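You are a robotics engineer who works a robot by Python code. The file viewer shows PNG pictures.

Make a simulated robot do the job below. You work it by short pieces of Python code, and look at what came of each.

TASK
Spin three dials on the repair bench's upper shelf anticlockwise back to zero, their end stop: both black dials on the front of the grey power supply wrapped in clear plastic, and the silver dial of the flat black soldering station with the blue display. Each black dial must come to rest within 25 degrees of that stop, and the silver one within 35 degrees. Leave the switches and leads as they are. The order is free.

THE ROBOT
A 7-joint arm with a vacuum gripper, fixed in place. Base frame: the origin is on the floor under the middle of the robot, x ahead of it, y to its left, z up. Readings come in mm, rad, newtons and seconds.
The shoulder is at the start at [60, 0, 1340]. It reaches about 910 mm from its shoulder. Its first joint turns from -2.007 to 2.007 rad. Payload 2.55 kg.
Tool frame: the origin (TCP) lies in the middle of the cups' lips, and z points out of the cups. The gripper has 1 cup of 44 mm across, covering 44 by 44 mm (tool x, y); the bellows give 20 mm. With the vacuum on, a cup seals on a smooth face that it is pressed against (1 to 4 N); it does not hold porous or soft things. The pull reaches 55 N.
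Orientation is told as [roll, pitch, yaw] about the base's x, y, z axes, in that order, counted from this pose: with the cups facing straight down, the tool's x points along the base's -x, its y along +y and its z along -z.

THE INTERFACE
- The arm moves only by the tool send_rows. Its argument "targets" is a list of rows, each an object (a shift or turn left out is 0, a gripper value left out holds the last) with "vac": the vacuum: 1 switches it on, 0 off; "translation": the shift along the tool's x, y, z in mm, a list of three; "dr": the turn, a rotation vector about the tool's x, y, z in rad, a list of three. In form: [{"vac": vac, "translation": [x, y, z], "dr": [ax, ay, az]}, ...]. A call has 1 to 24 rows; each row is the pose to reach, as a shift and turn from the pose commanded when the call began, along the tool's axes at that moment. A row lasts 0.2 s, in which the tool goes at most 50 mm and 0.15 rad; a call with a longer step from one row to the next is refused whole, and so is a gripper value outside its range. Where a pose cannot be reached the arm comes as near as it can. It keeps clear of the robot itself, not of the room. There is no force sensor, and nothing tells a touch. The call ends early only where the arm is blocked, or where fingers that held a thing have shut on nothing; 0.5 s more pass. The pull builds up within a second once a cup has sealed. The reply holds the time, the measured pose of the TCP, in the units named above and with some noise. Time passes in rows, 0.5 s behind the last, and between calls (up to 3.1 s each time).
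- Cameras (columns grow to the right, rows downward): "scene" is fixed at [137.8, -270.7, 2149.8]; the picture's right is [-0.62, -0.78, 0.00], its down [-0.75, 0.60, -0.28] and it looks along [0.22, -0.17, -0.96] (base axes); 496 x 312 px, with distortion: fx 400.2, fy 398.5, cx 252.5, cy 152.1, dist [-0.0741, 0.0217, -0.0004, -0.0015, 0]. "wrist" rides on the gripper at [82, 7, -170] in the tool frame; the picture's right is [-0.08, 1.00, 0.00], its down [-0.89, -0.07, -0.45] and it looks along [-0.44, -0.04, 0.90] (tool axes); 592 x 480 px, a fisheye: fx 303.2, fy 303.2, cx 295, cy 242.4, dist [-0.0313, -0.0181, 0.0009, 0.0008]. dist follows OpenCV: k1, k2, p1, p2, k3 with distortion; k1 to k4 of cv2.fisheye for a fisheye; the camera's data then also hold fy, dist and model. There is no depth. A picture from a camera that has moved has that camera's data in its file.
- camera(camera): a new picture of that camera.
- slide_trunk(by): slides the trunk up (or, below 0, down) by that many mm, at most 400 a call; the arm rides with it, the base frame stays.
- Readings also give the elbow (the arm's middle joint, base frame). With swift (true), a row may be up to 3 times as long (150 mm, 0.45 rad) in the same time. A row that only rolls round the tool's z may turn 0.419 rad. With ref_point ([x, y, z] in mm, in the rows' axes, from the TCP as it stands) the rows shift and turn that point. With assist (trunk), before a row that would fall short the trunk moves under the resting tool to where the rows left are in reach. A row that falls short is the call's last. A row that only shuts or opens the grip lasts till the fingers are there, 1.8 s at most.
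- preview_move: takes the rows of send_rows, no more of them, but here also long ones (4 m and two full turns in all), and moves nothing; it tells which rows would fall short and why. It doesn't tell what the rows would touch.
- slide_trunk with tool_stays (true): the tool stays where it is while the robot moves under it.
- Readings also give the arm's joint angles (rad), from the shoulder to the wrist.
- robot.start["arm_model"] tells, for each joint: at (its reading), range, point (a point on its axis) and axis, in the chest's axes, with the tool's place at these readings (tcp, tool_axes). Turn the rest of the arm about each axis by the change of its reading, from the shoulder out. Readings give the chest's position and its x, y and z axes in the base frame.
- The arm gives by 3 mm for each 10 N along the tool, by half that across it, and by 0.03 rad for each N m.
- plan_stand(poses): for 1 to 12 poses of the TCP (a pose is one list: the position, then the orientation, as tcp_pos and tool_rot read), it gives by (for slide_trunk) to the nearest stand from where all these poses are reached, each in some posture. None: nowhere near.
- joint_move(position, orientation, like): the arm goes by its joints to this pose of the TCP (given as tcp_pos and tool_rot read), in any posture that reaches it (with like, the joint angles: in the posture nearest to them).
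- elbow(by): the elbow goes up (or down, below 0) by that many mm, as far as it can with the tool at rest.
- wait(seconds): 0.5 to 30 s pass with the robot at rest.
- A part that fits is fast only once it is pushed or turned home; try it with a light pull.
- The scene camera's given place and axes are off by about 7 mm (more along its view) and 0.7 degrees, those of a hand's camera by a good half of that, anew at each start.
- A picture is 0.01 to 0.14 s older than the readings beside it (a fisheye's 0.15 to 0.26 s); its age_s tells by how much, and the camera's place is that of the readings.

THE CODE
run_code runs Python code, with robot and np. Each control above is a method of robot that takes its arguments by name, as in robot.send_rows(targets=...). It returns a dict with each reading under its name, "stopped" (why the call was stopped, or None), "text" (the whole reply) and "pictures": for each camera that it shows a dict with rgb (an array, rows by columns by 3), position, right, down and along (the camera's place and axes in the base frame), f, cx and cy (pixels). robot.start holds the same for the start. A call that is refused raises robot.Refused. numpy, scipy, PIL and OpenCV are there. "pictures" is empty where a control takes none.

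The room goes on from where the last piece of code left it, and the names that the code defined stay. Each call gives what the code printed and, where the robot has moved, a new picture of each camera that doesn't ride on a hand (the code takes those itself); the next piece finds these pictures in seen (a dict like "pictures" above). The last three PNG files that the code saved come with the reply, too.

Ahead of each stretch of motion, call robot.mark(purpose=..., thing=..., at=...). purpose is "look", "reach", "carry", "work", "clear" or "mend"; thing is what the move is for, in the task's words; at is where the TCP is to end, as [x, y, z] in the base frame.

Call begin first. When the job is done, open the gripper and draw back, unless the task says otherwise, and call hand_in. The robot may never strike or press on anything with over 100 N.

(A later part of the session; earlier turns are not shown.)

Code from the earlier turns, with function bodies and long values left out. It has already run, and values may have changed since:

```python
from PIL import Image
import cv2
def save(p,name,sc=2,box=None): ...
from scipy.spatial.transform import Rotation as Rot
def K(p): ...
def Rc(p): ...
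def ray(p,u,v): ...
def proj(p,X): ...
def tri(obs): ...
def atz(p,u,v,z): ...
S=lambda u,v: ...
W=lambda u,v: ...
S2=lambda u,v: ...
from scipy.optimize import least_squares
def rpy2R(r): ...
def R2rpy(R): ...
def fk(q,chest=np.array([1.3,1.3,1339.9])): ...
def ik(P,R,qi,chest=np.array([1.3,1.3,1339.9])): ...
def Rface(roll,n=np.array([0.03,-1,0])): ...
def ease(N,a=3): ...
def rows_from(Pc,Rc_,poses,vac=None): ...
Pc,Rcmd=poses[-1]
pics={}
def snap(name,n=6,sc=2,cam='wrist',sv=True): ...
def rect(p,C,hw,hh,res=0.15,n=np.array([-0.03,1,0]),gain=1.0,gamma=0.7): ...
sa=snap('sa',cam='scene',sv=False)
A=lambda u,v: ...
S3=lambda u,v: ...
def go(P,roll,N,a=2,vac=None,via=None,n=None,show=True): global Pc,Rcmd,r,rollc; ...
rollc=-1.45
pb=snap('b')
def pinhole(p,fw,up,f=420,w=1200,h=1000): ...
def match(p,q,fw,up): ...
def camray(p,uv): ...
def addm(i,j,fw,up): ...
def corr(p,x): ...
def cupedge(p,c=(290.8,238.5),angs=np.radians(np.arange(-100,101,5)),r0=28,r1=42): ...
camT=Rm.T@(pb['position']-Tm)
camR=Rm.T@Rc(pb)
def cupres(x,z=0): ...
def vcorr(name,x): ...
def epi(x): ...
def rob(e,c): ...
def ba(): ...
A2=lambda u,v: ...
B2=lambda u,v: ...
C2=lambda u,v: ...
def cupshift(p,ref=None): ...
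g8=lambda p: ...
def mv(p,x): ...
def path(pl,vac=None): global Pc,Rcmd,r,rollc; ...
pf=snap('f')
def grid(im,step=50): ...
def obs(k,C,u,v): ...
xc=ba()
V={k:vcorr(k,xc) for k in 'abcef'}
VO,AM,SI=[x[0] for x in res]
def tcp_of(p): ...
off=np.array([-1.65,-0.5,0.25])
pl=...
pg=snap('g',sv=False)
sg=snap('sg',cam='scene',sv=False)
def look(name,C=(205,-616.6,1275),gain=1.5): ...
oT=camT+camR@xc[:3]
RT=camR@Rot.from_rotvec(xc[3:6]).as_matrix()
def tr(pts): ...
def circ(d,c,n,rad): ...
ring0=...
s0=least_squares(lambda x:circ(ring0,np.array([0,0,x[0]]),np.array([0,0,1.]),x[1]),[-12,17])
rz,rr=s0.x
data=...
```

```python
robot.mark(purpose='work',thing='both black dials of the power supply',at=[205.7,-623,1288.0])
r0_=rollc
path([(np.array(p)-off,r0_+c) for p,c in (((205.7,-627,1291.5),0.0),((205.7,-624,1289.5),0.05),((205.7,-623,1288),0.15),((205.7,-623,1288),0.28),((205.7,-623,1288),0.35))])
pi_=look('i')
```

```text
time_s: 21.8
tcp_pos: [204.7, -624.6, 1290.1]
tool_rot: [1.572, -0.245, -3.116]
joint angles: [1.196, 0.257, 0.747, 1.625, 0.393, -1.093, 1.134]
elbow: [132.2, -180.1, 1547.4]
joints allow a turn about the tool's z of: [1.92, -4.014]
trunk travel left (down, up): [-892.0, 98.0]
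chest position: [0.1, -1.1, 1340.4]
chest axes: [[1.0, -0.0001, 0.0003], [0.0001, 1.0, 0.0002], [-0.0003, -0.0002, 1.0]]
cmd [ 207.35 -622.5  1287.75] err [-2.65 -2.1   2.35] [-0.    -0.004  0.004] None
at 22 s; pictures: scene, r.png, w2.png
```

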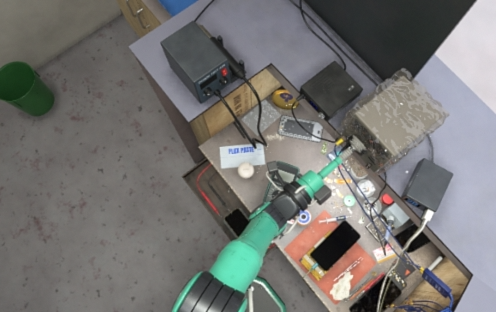

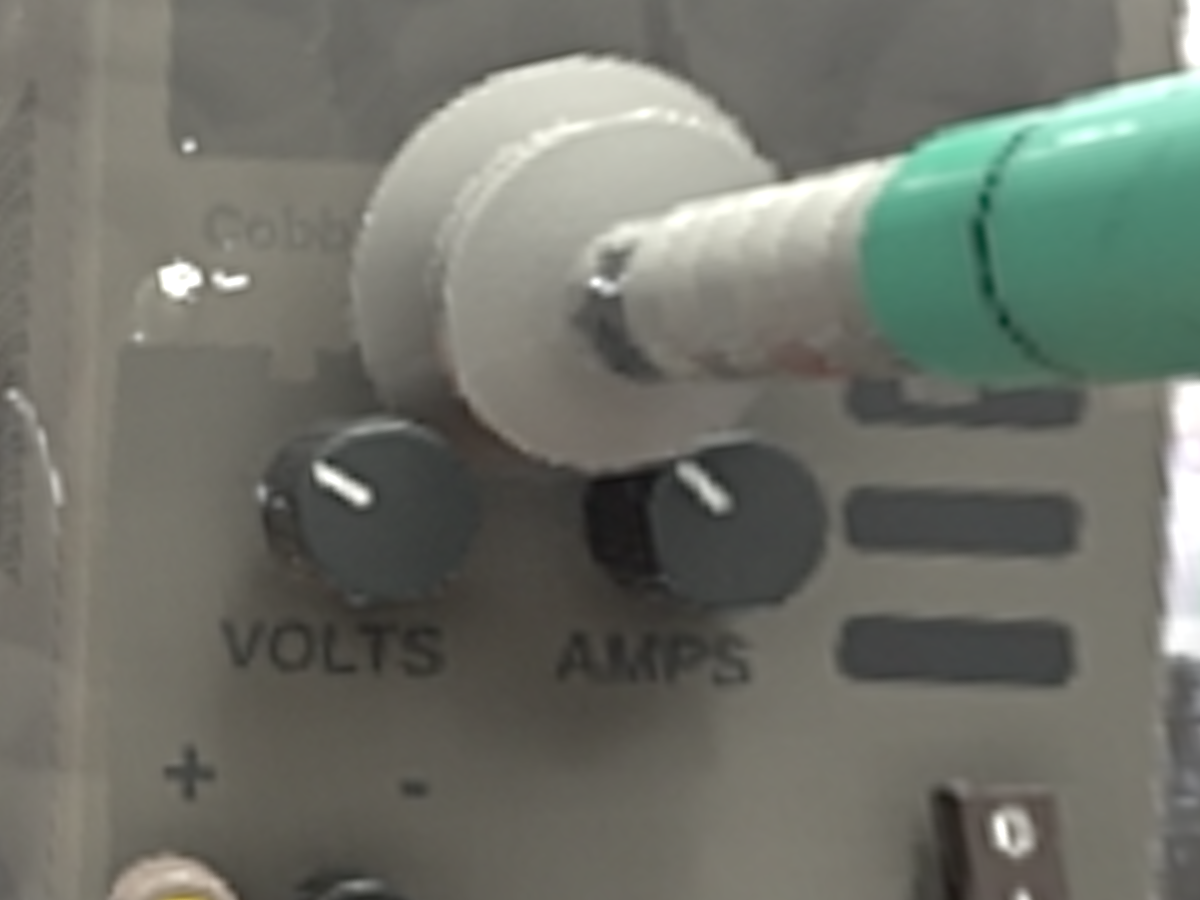

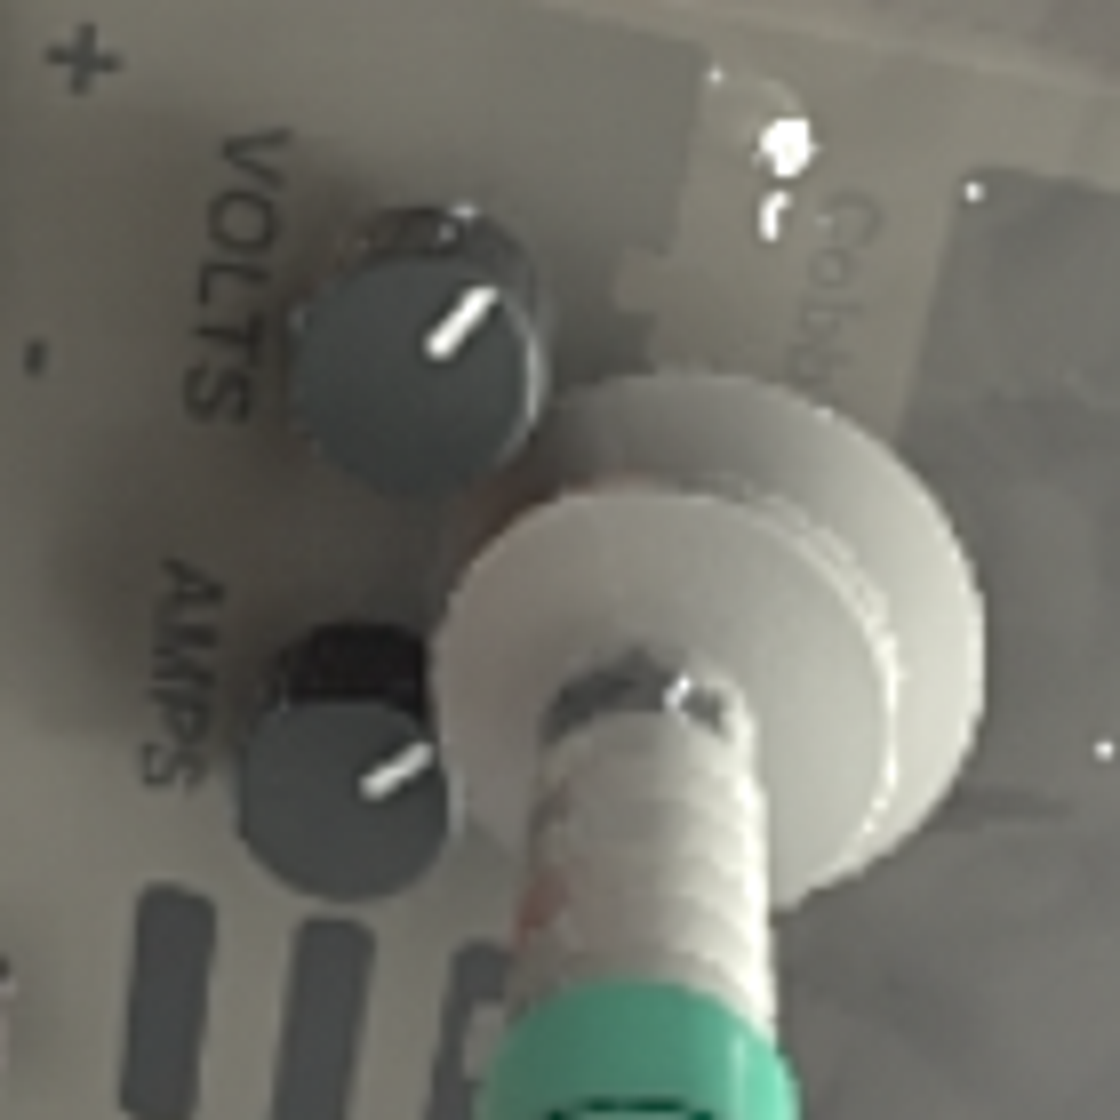

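```python
robot.mark(purpose='work',thing='both black dials of the power supply',at=[206.2,-623,1288.0])
r0_=rollc
path([(np.array((206.2,-623,1288))-off,r0_+0.65*c) for c in ease(6,2)])
pj=look('j')
```

```text
time_s: 23.3
tcp_pos: [205.7, -624.3, 1288.4]
tool_rot: [1.571, 0.403, -3.111]
joint angles: [1.197, 0.23, 0.787, 1.602, 0.389, -1.08, 1.784]
elbow: [129.4, -177.6, 1542.8]
joints allow a turn about the tool's z of: [1.222, -4.712]
trunk travel left (down, up): [-892.0, 98.0]
chest position: [0.0, -1.0, 1340.4]
chest axes: [[1.0, -0.0001, 0.0004], [0.0001, 1.0, 0.0001], [-0.0004, -0.0001, 1.0]]
cmd [ 207.85 -622.5  1287.75] err [-2.15 -1.8   0.65] [0.    0.001 0.002] None
at 23 s; pictures: scene, r.png, w2.png
```

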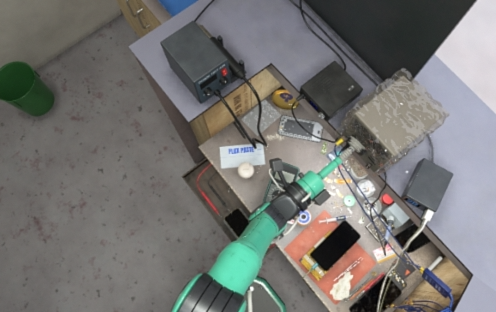

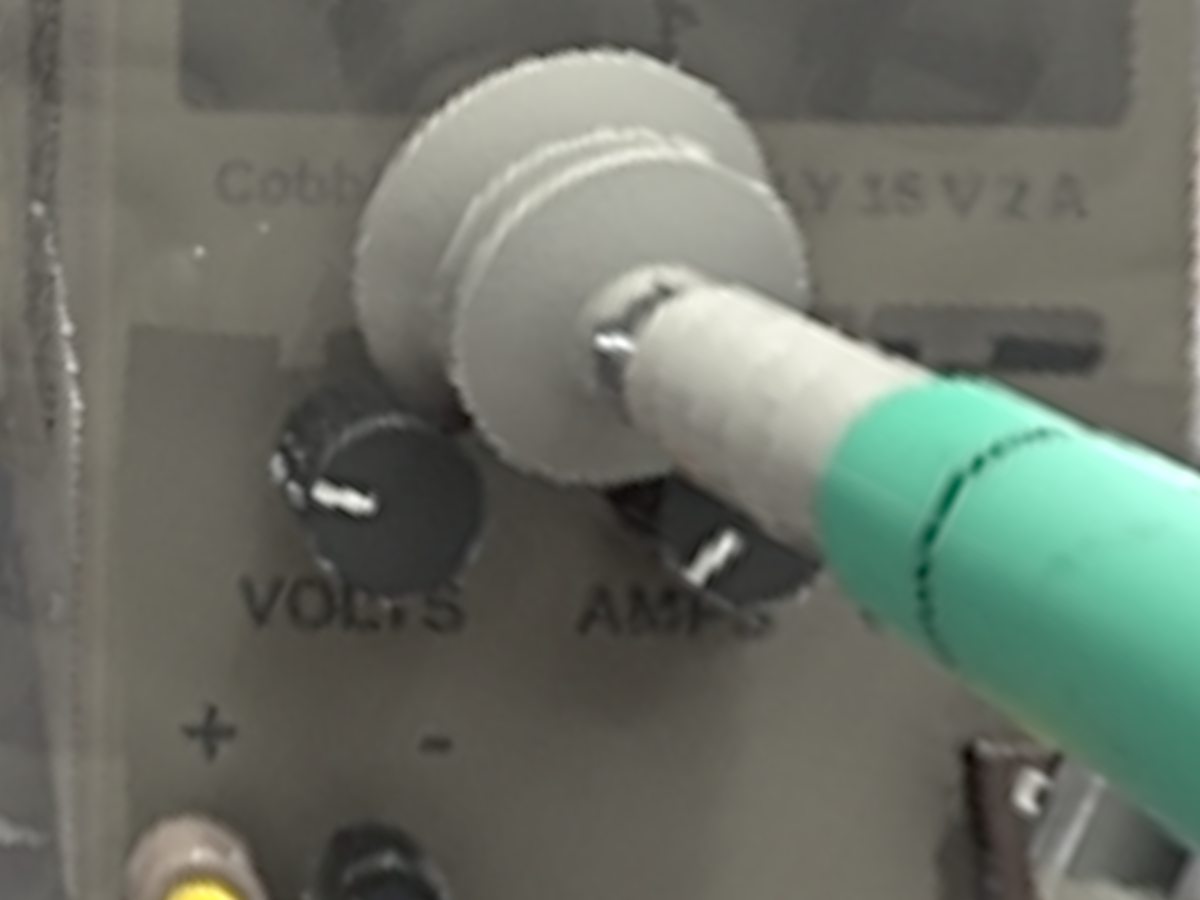

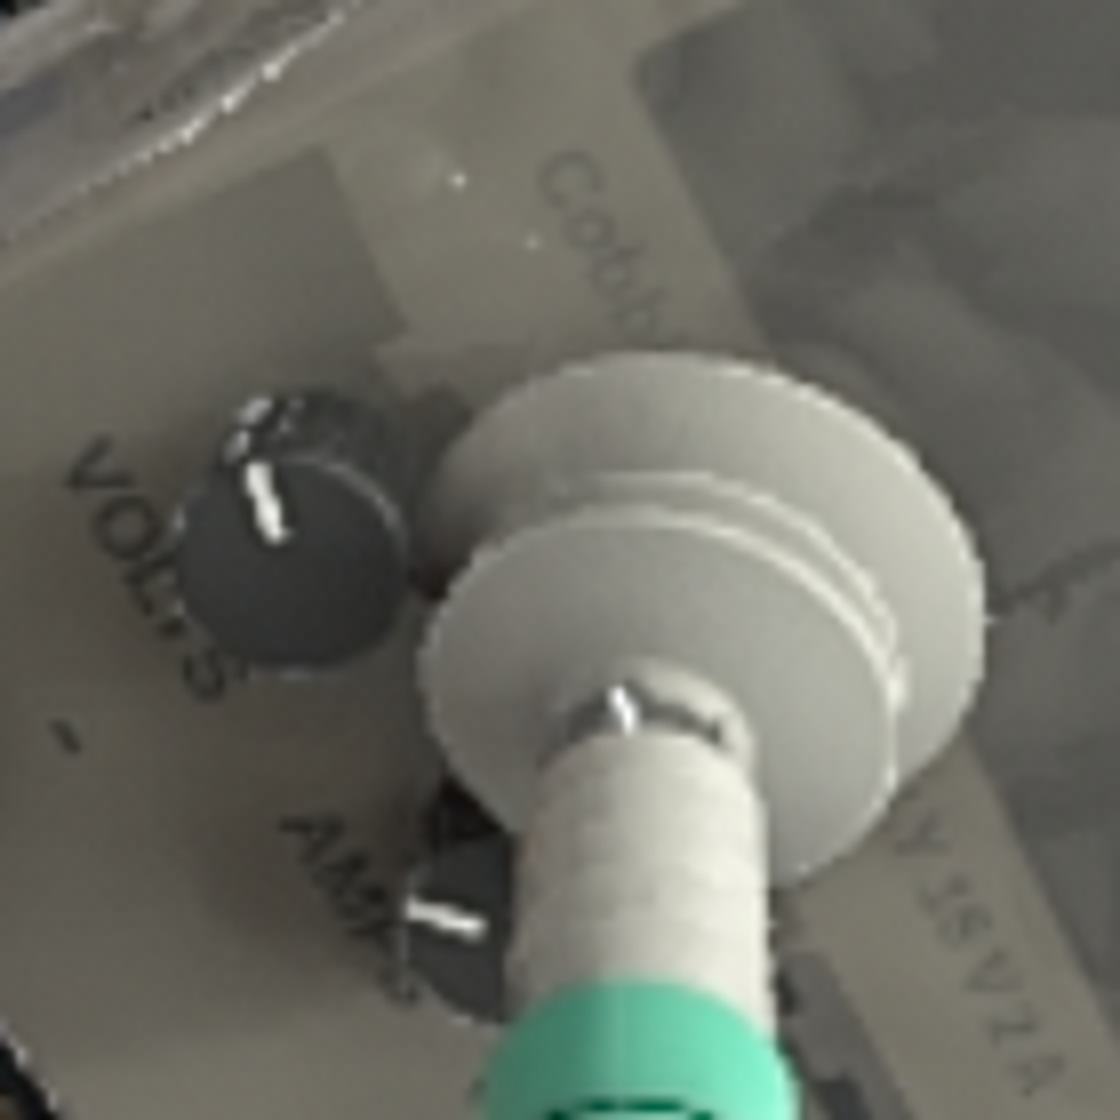

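```python
robot.mark(purpose='work',thing='both black dials of the power supply',at=[207.3,-623,1287.3])
r0_=rollc
path([(np.array((207.3,-623,1287.3))-off,r0_+0.62*c) for c in ease(6,2)])
pk=look('k')
```

```text
time_s: 24.9
tcp_pos: [206.9, -624.7, 1290.1]
tool_rot: [1.582, 1.02, -3.103]
joint angles: [1.194, 0.213, 0.826, 1.569, 0.398, -1.077, 2.393]
elbow: [128.8, -173.7, 1543.8]
joints allow a turn about the tool's z of: [0.524, -5.411]
trunk travel left (down, up): [-892.0, 98.0]
chest position: [0.2, -0.3, 1340.5]
chest axes: [[1.0, 0.0004, 0.0001], [-0.0004, 1.0, -0.0001], [-0.0001, 0.0001, 1.0]]
cmd [ 208.95 -622.5  1287.05] err [-2.05 -2.2   3.05] [-0.004  0.005 -0.001] None
at 25 s; pictures: scene, r.png, w2.png
```

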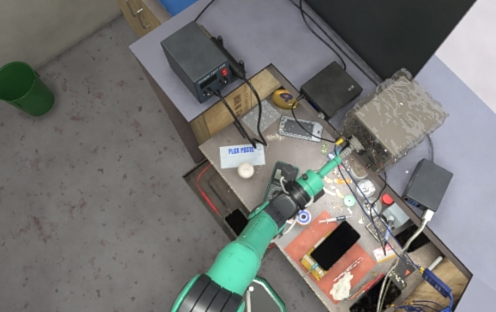

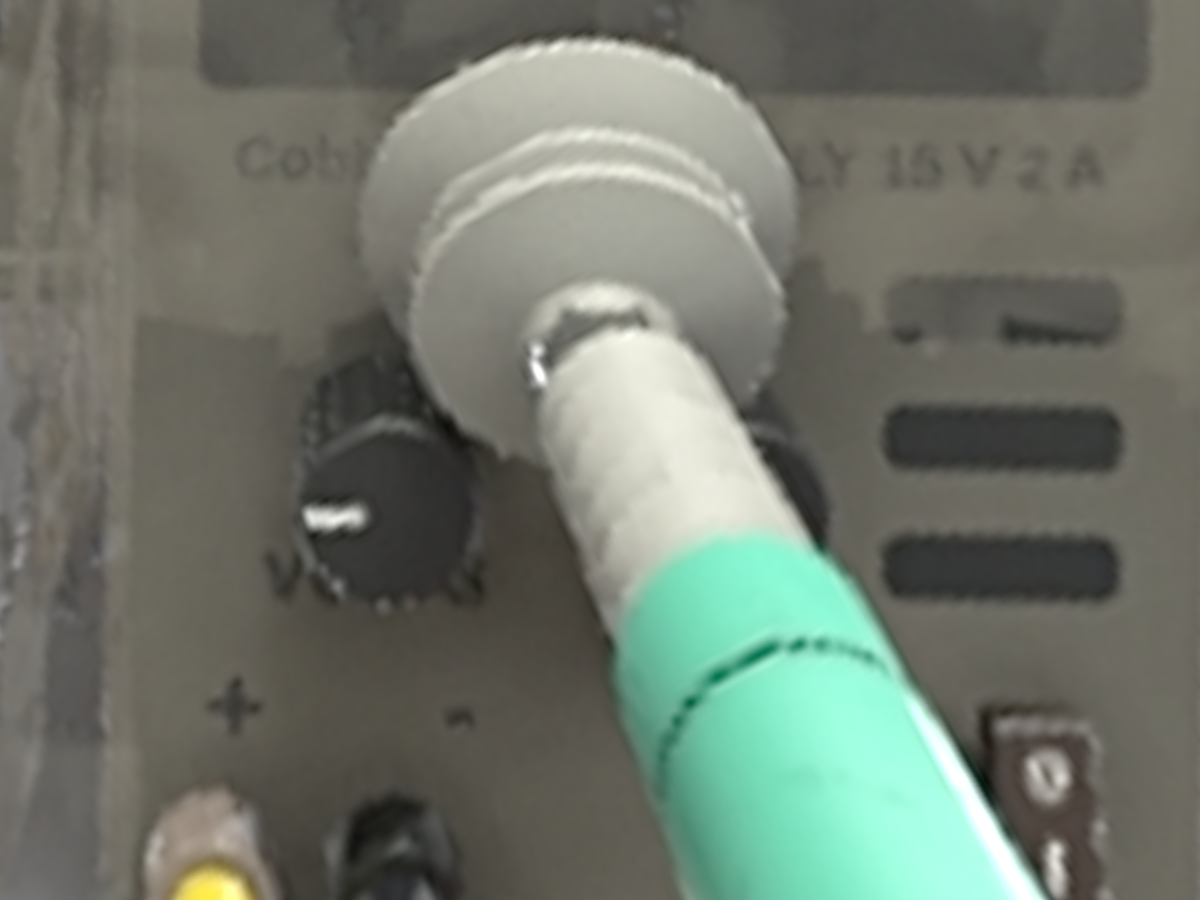

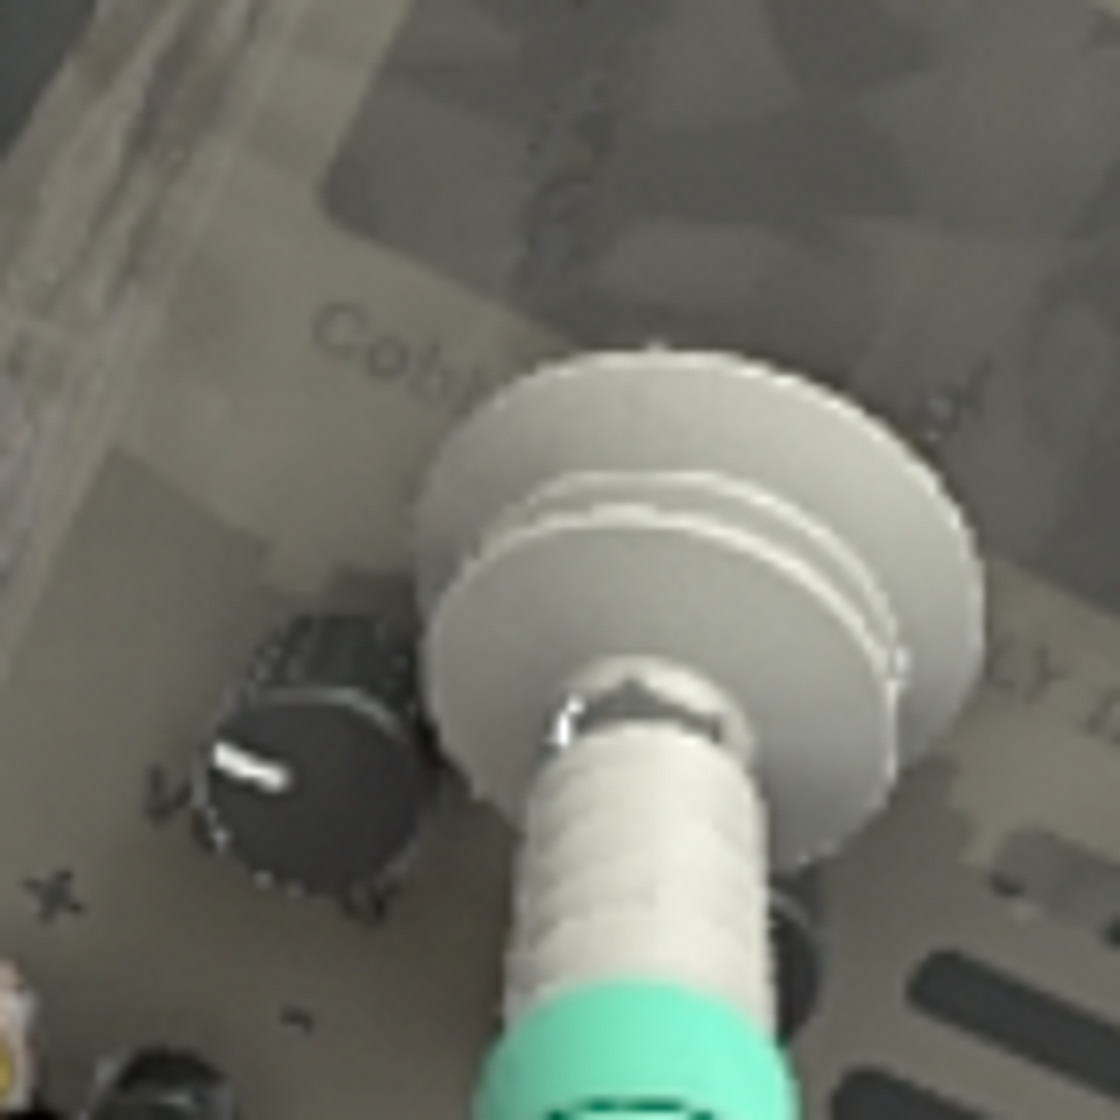

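```python
def orb(C,a,R,y):a=np.radians(a);return np.array([C[0]-R*np.sin(a),y,C[2]+R*np.cos(a)])
e_=ease(7,2)
robot.mark(purpose='work',thing='black VOLTS dial of the power supply',at=[float(x) for x in orb(VO,2,25.5,-623)])
path([(orb(VO,40.7+(2-40.7)*c,24.8+0.7*min(1,2*c),-623)-off,rollc) for c in e_])
pl_=look('l')
```

```text
time_s: 26.8
tcp_pos: [222.6, -624.3, 1294.0]
tool_rot: [1.576, 1.018, -3.107]
joint angles: [1.157, 0.215, 0.812, 1.559, 0.443, -1.063, 2.36]
elbow: [134.5, -169.0, 1543.2]
joints allow a turn about the tool's z of: [0.698, -5.411]
trunk travel left (down, up): [-892.0, 98.0]
chest position: [-0.2, -0.6, 1340.5]
chest axes: [[1.0, 0.0002, 0.0003], [-0.0002, 1.0, 0.0001], [-0.0003, -0.0001, 1.0]]
cmd [ 224.16  -622.5   1293.934] err [-1.56  -1.8    0.066] [-0.001  0.002 -0.003] None
at 27 s; pictures: scene, r.png, w2.png
```

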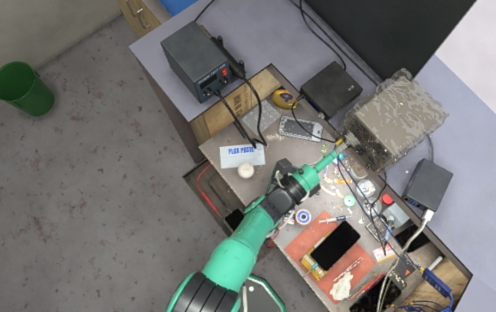

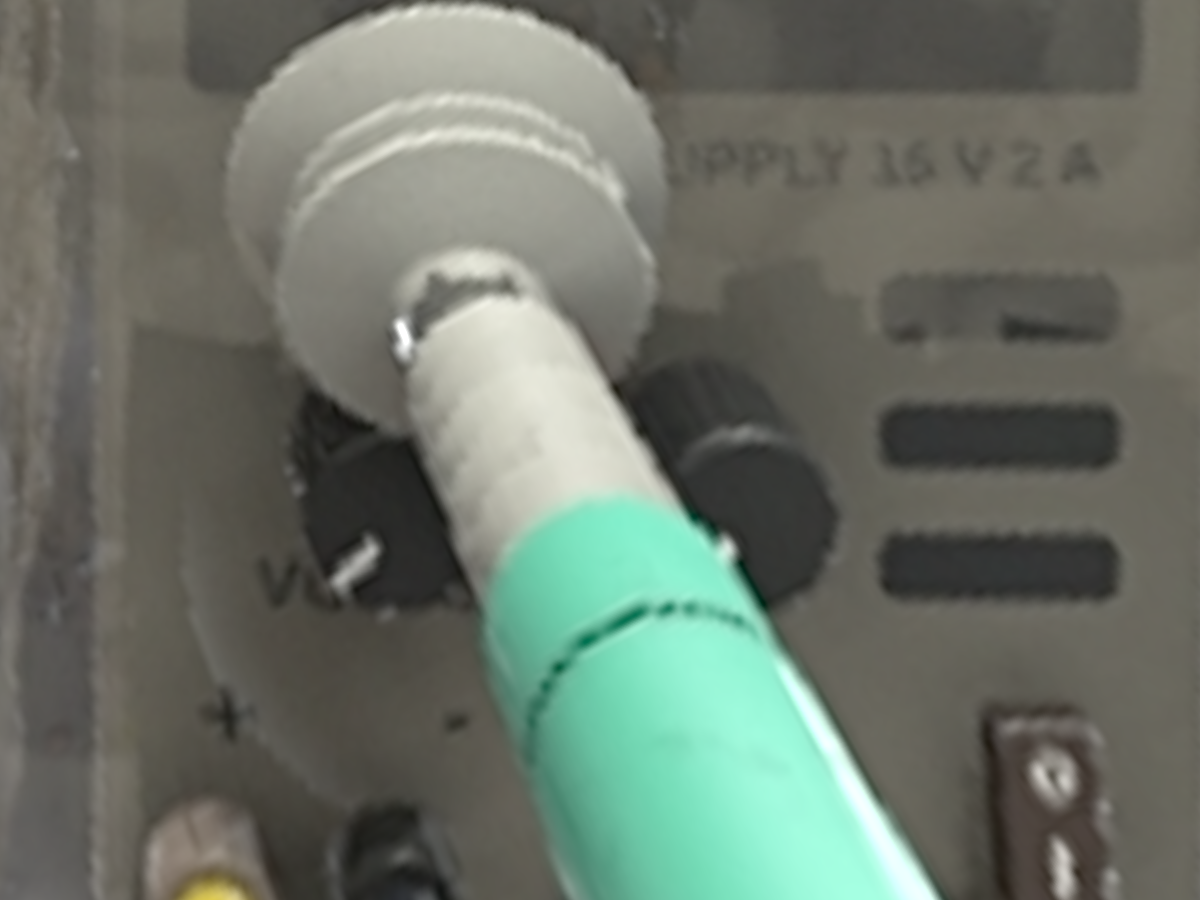

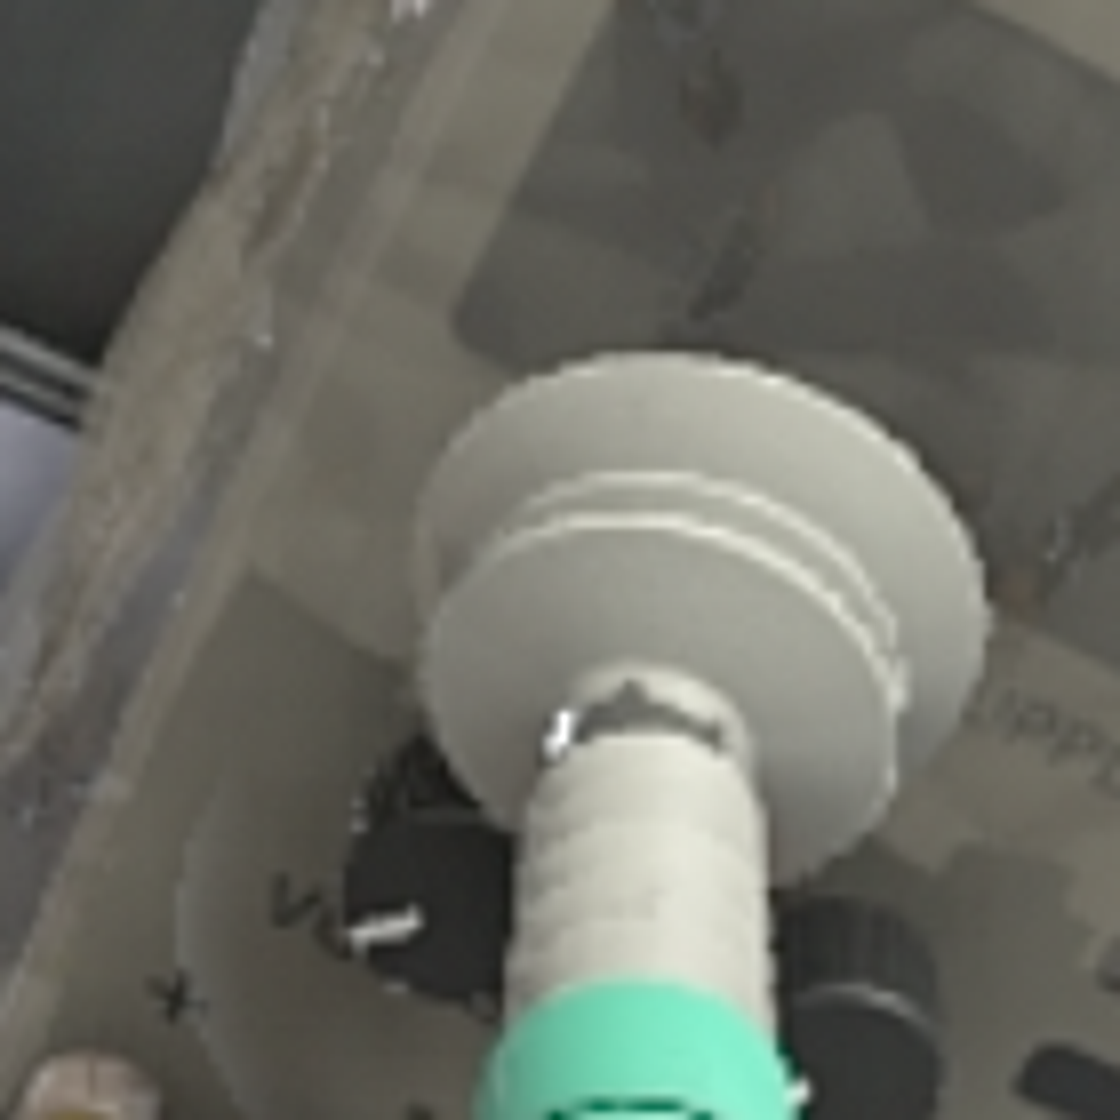

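```python
Image.fromarray(np.vstack([np.hstack([rect(V[k],[340,y,1226],50,25,0.2,gain=2,n=np.array([0,1.,0])) for k in 'cef']) for y in(-630,-633,-636)])).save('r.png')
def blue(p,C):
    uv=proj(p,C)[0];u0,v0=int(uv[0]),int(uv[1]);a=p['rgb'][v0-22:v0+22,u0-22:u0+22];w=np.clip(a[...,2]-a[...,0]-70,0,None);vv,uu=np.mgrid[v0-22:v0+22,u0-22:u0+22];return p,(w*uu).sum()/w.sum(),(w*vv).sum()/w.sum()
print(tri([blue(V[k],[352,-633,1225]) for k in 'abcef']))
```

```text
(array([ 352. , -628.3, 1225.5]), [2.2, 1.7, 0.6, 0.5, 0.9])
at 27 s; pictures: r.png
```

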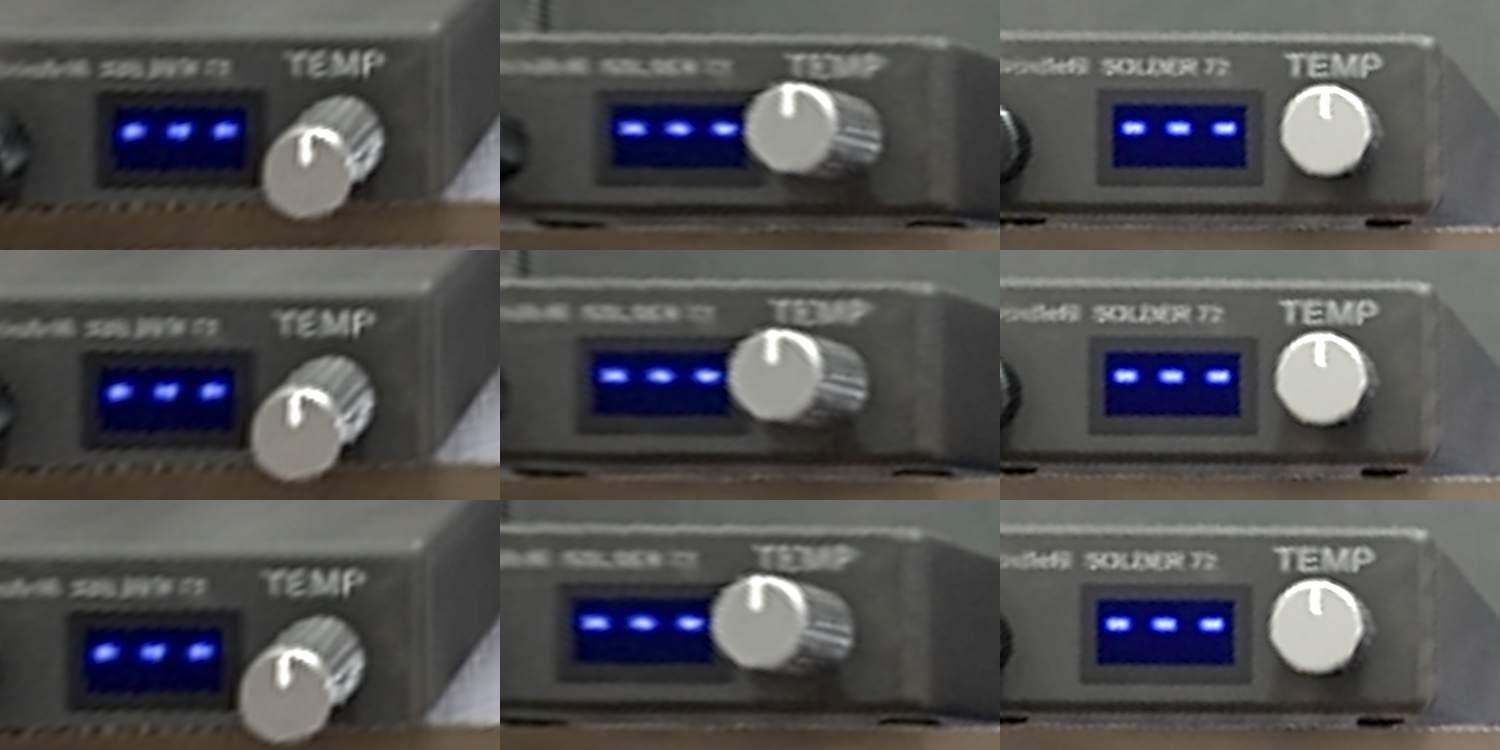

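```python
end=orb(SI,20,26.3,-625)
robot.mark(purpose='reach',thing='silver dial of the soldering station',at=[float(x) for x in end])
pl=[((223.6,-622.5,1297),0),((227,-620,1302.5),0),((236,-612,1305),0.05),((254,-605,1299),0.25),((277,-603,1284),0.48),((297,-606,1268),0.71),((307.5,-614,1259),0.9),((310,-622,1255.5),1),((310.8,-625,1253.4),1),(orb(SI,20,28.5,-625),1),(end,1)]
r0_=rollc
path([(np.array(p)-off,r0_+(-1.13-r0_)*c) for p,c in pl])
pm=look('m',C=(321.7,-620.1,1235));save(pm,'w.png',2)
```

```text
time_s: 29.3
tcp_pos: [312.7, -625.0, 1248.5]
tool_rot: [1.573, 0.441, -3.114]
joint angles: [0.963, 0.49, 0.731, 1.37, 0.654, -1.121, 1.688]
elbow: [193.5, -193.3, 1498.6]
joints allow a turn about the tool's z of: [1.396, -4.712]
trunk travel left (down, up): [-892.0, 98.0]
chest position: [0.4, -0.7, 1340.5]
chest axes: [[1.0, 0.0, -0.0001], [0.0, 1.0, 0.0002], [0.0001, -0.0002, 1.0]]
cmd [ 314.355 -624.5   1247.964] err [-1.655 -0.5    0.536] [-0.003 -0.002  0.   ] None
at 29 s; pictures: scene, r.png, w2.png, w.png
```

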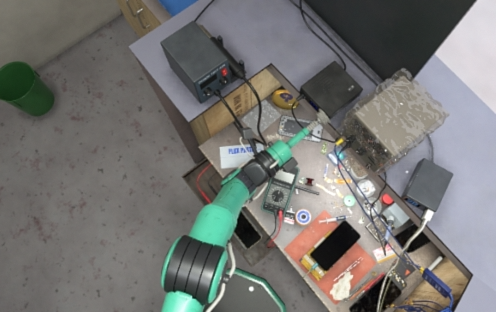

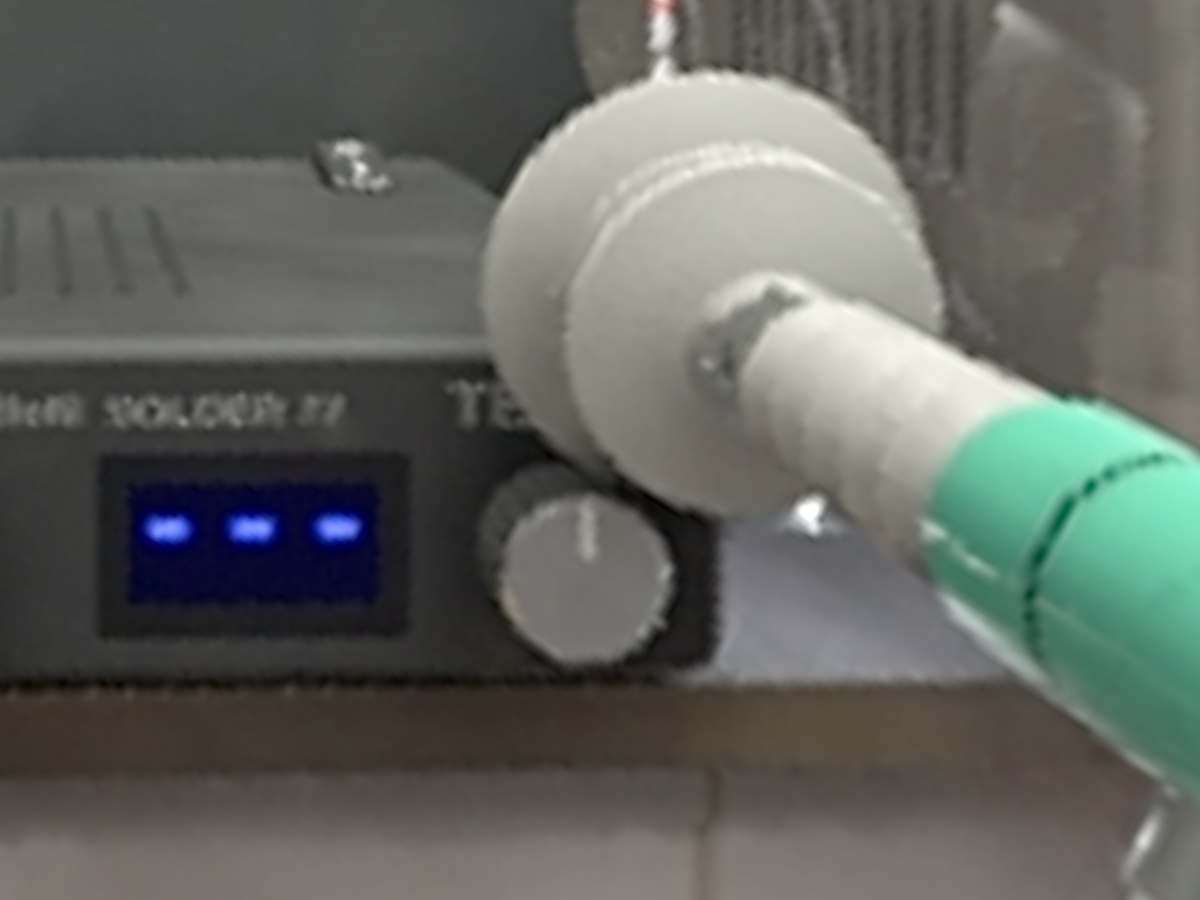

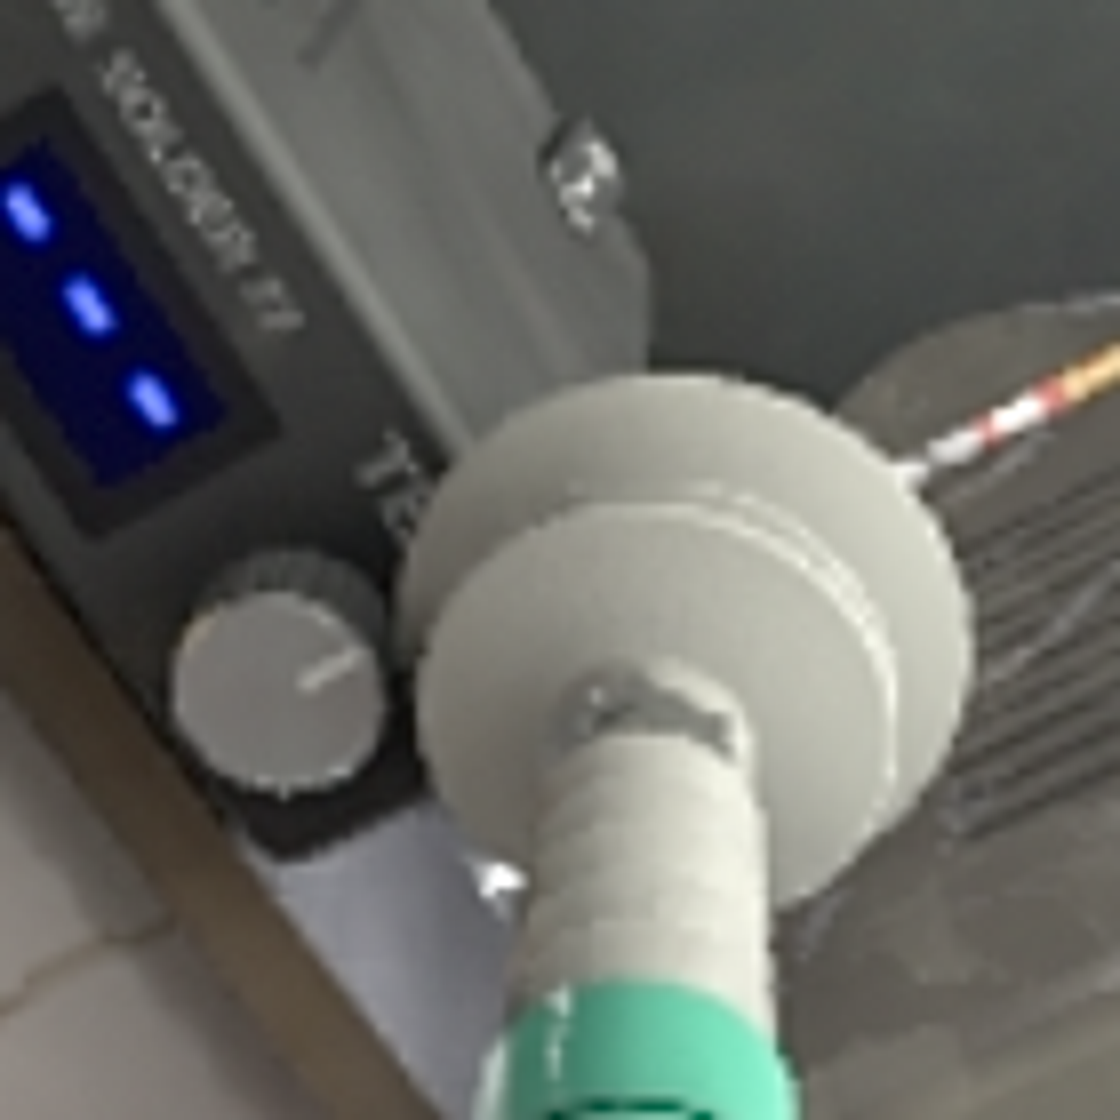

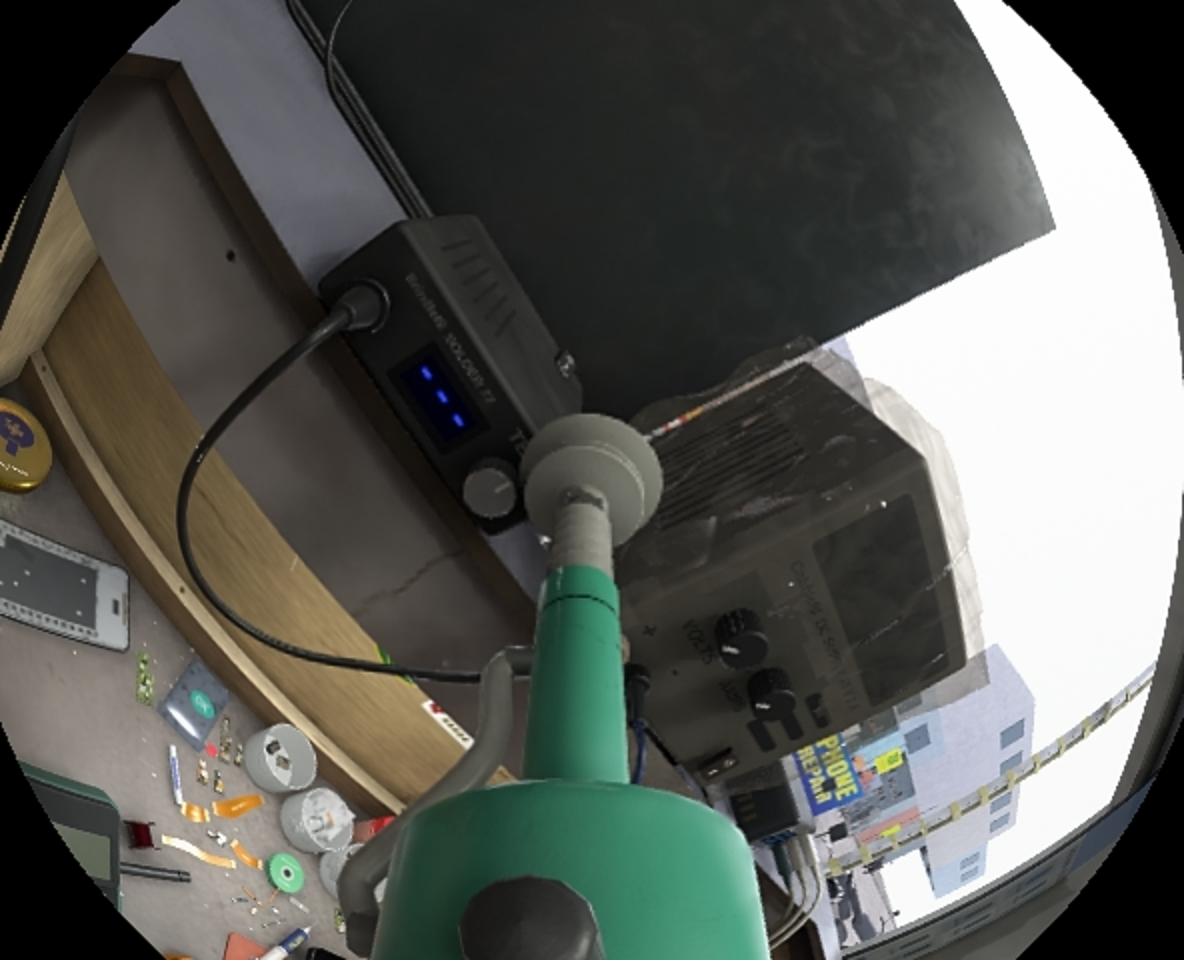

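```python
SI2=np.array([323.0,-620.1,1221.8])
rad=lambda a:np.interp(a,[-40,-25,0,20],[24.6,24.6,25.6,26.3])
robot.mark(purpose='work',thing='silver dial of the soldering station',at=[float(x) for x in orb(SI2,-28,24.6,-625)])
angs=[20.5,18]+list(18+(-28-18)*ease(8,1.6))
path([(orb(SI2,a,rad(a)+(0.8 if i==0 else 0),-625.3)-off,rollc) for i,a in enumerate(angs)])
pn=look('n',C=(321.7,-620.1,1235))
```

```text
time_s: 31.5
tcp_pos: [332.8, -626.1, 1246.0]
tool_rot: [1.576, 0.44, -3.113]
joint angles: [0.925, 0.541, 0.709, 1.319, 0.702, -1.117, 1.651]
elbow: [205.6, -190.9, 1493.0]
joints allow a turn about the tool's z of: [1.396, -4.712]
trunk travel left (down, up): [-892.0, 98.0]
chest position: [-2.0, -0.2, 1341.1]
chest axes: [[1.0, -0.0001, 0.0004], [0.0001, 1.0, 0.0001], [-0.0004, -0.0001, 1.0]]
cmd [ 336.199 -624.8   1243.271] err [-3.399 -1.3    2.729] [-0.006 -0.001 -0.001] None
at 32 s; pictures: scene, r.png, w2.png
```

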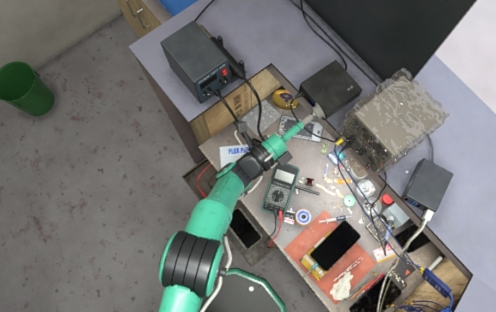

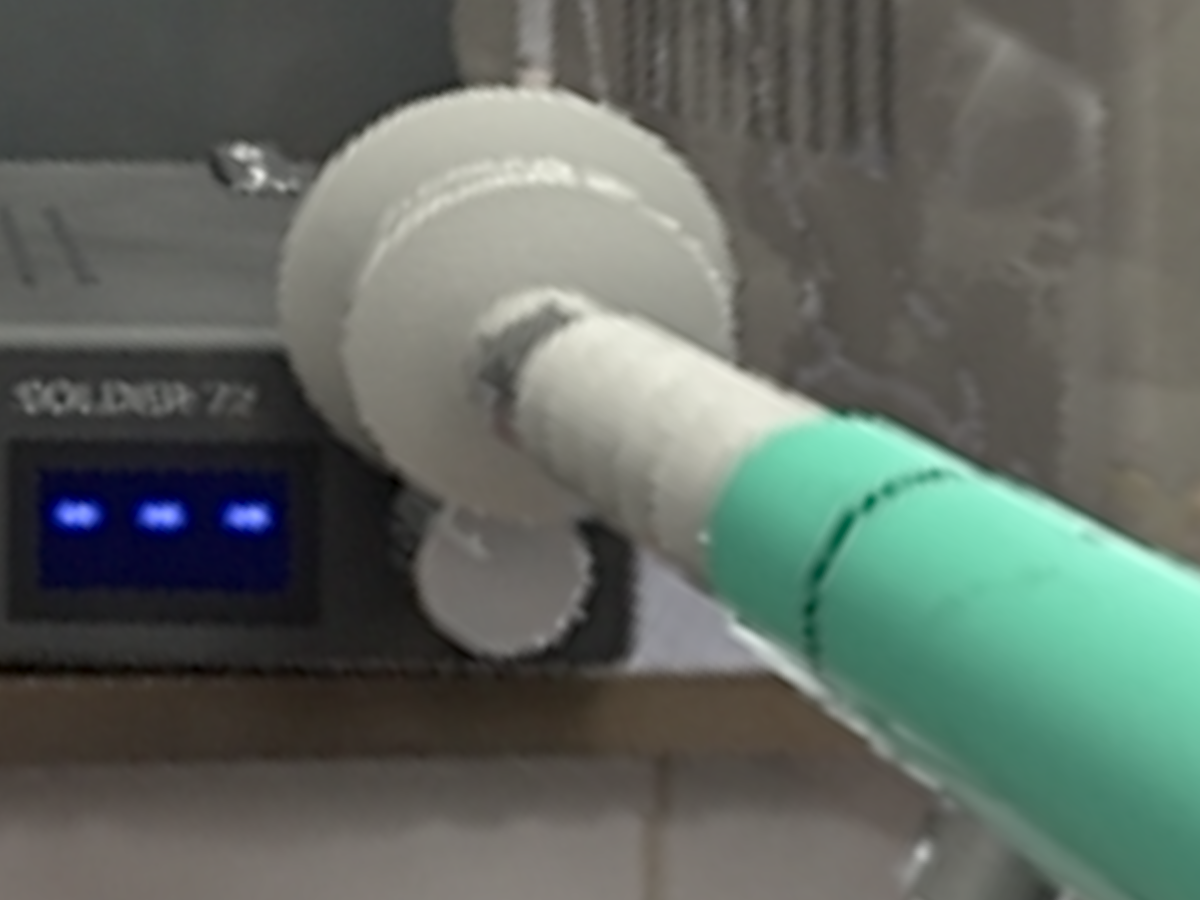

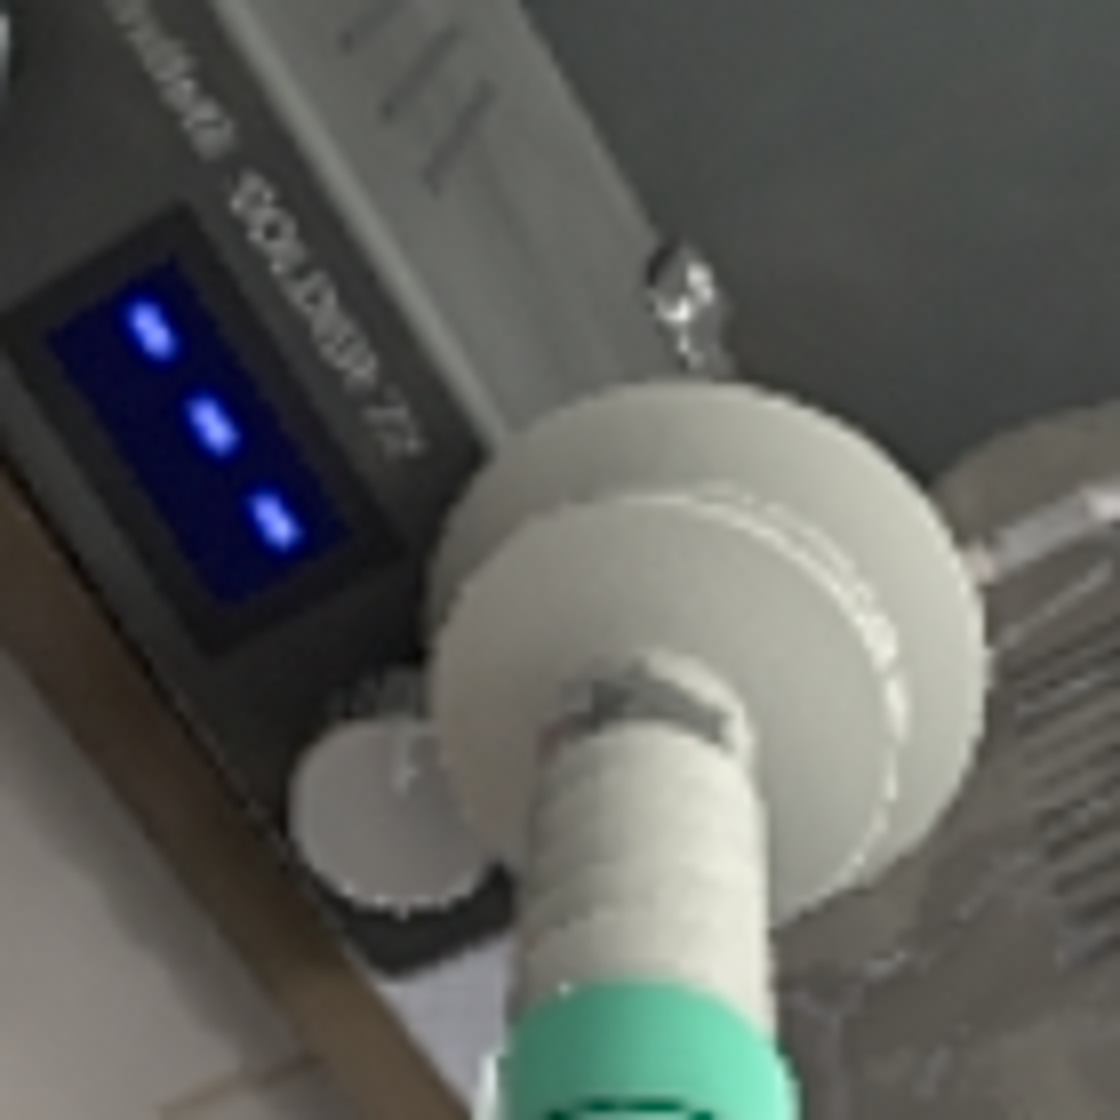

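```python
sn=snap('sn',cam='scene',sv=False)
def top(p,z,x0=430,x1=270,y0=-590,y1=-770,res=0.25):
    Xs,Ys=np.meshgrid(np.arange(x0,x1,-res),np.arange(y1,y0,res));uv=proj(p,np.stack([Xs.ravel(),Ys.ravel(),np.full(Xs.size,z)],1)).reshape(*Xs.shape,2).astype(np.float32)
    return (255*np.clip(cv2.remap(p['rgb'].astype(np.float32),uv[...,0],uv[...,1],cv2.INTER_CUBIC)/255*1.3,0,1)**.8).astype(np.uint8)
t0,t1=top(sa,1245),top(sn,1245);Image.fromarray(np.hstack([t0,t1])).save('s2.png')
Image.fromarray(np.vstack([rect(corr(p,xc),[350,-631,1222],75,35,0.125,gain=2,n=np.array([0,1.,0])) for p in(pm,pn)])).save('r.png')
save(pn,'w.png',2)
```

```text
at 32 s; pictures: s2.png, r.png, w.png
```

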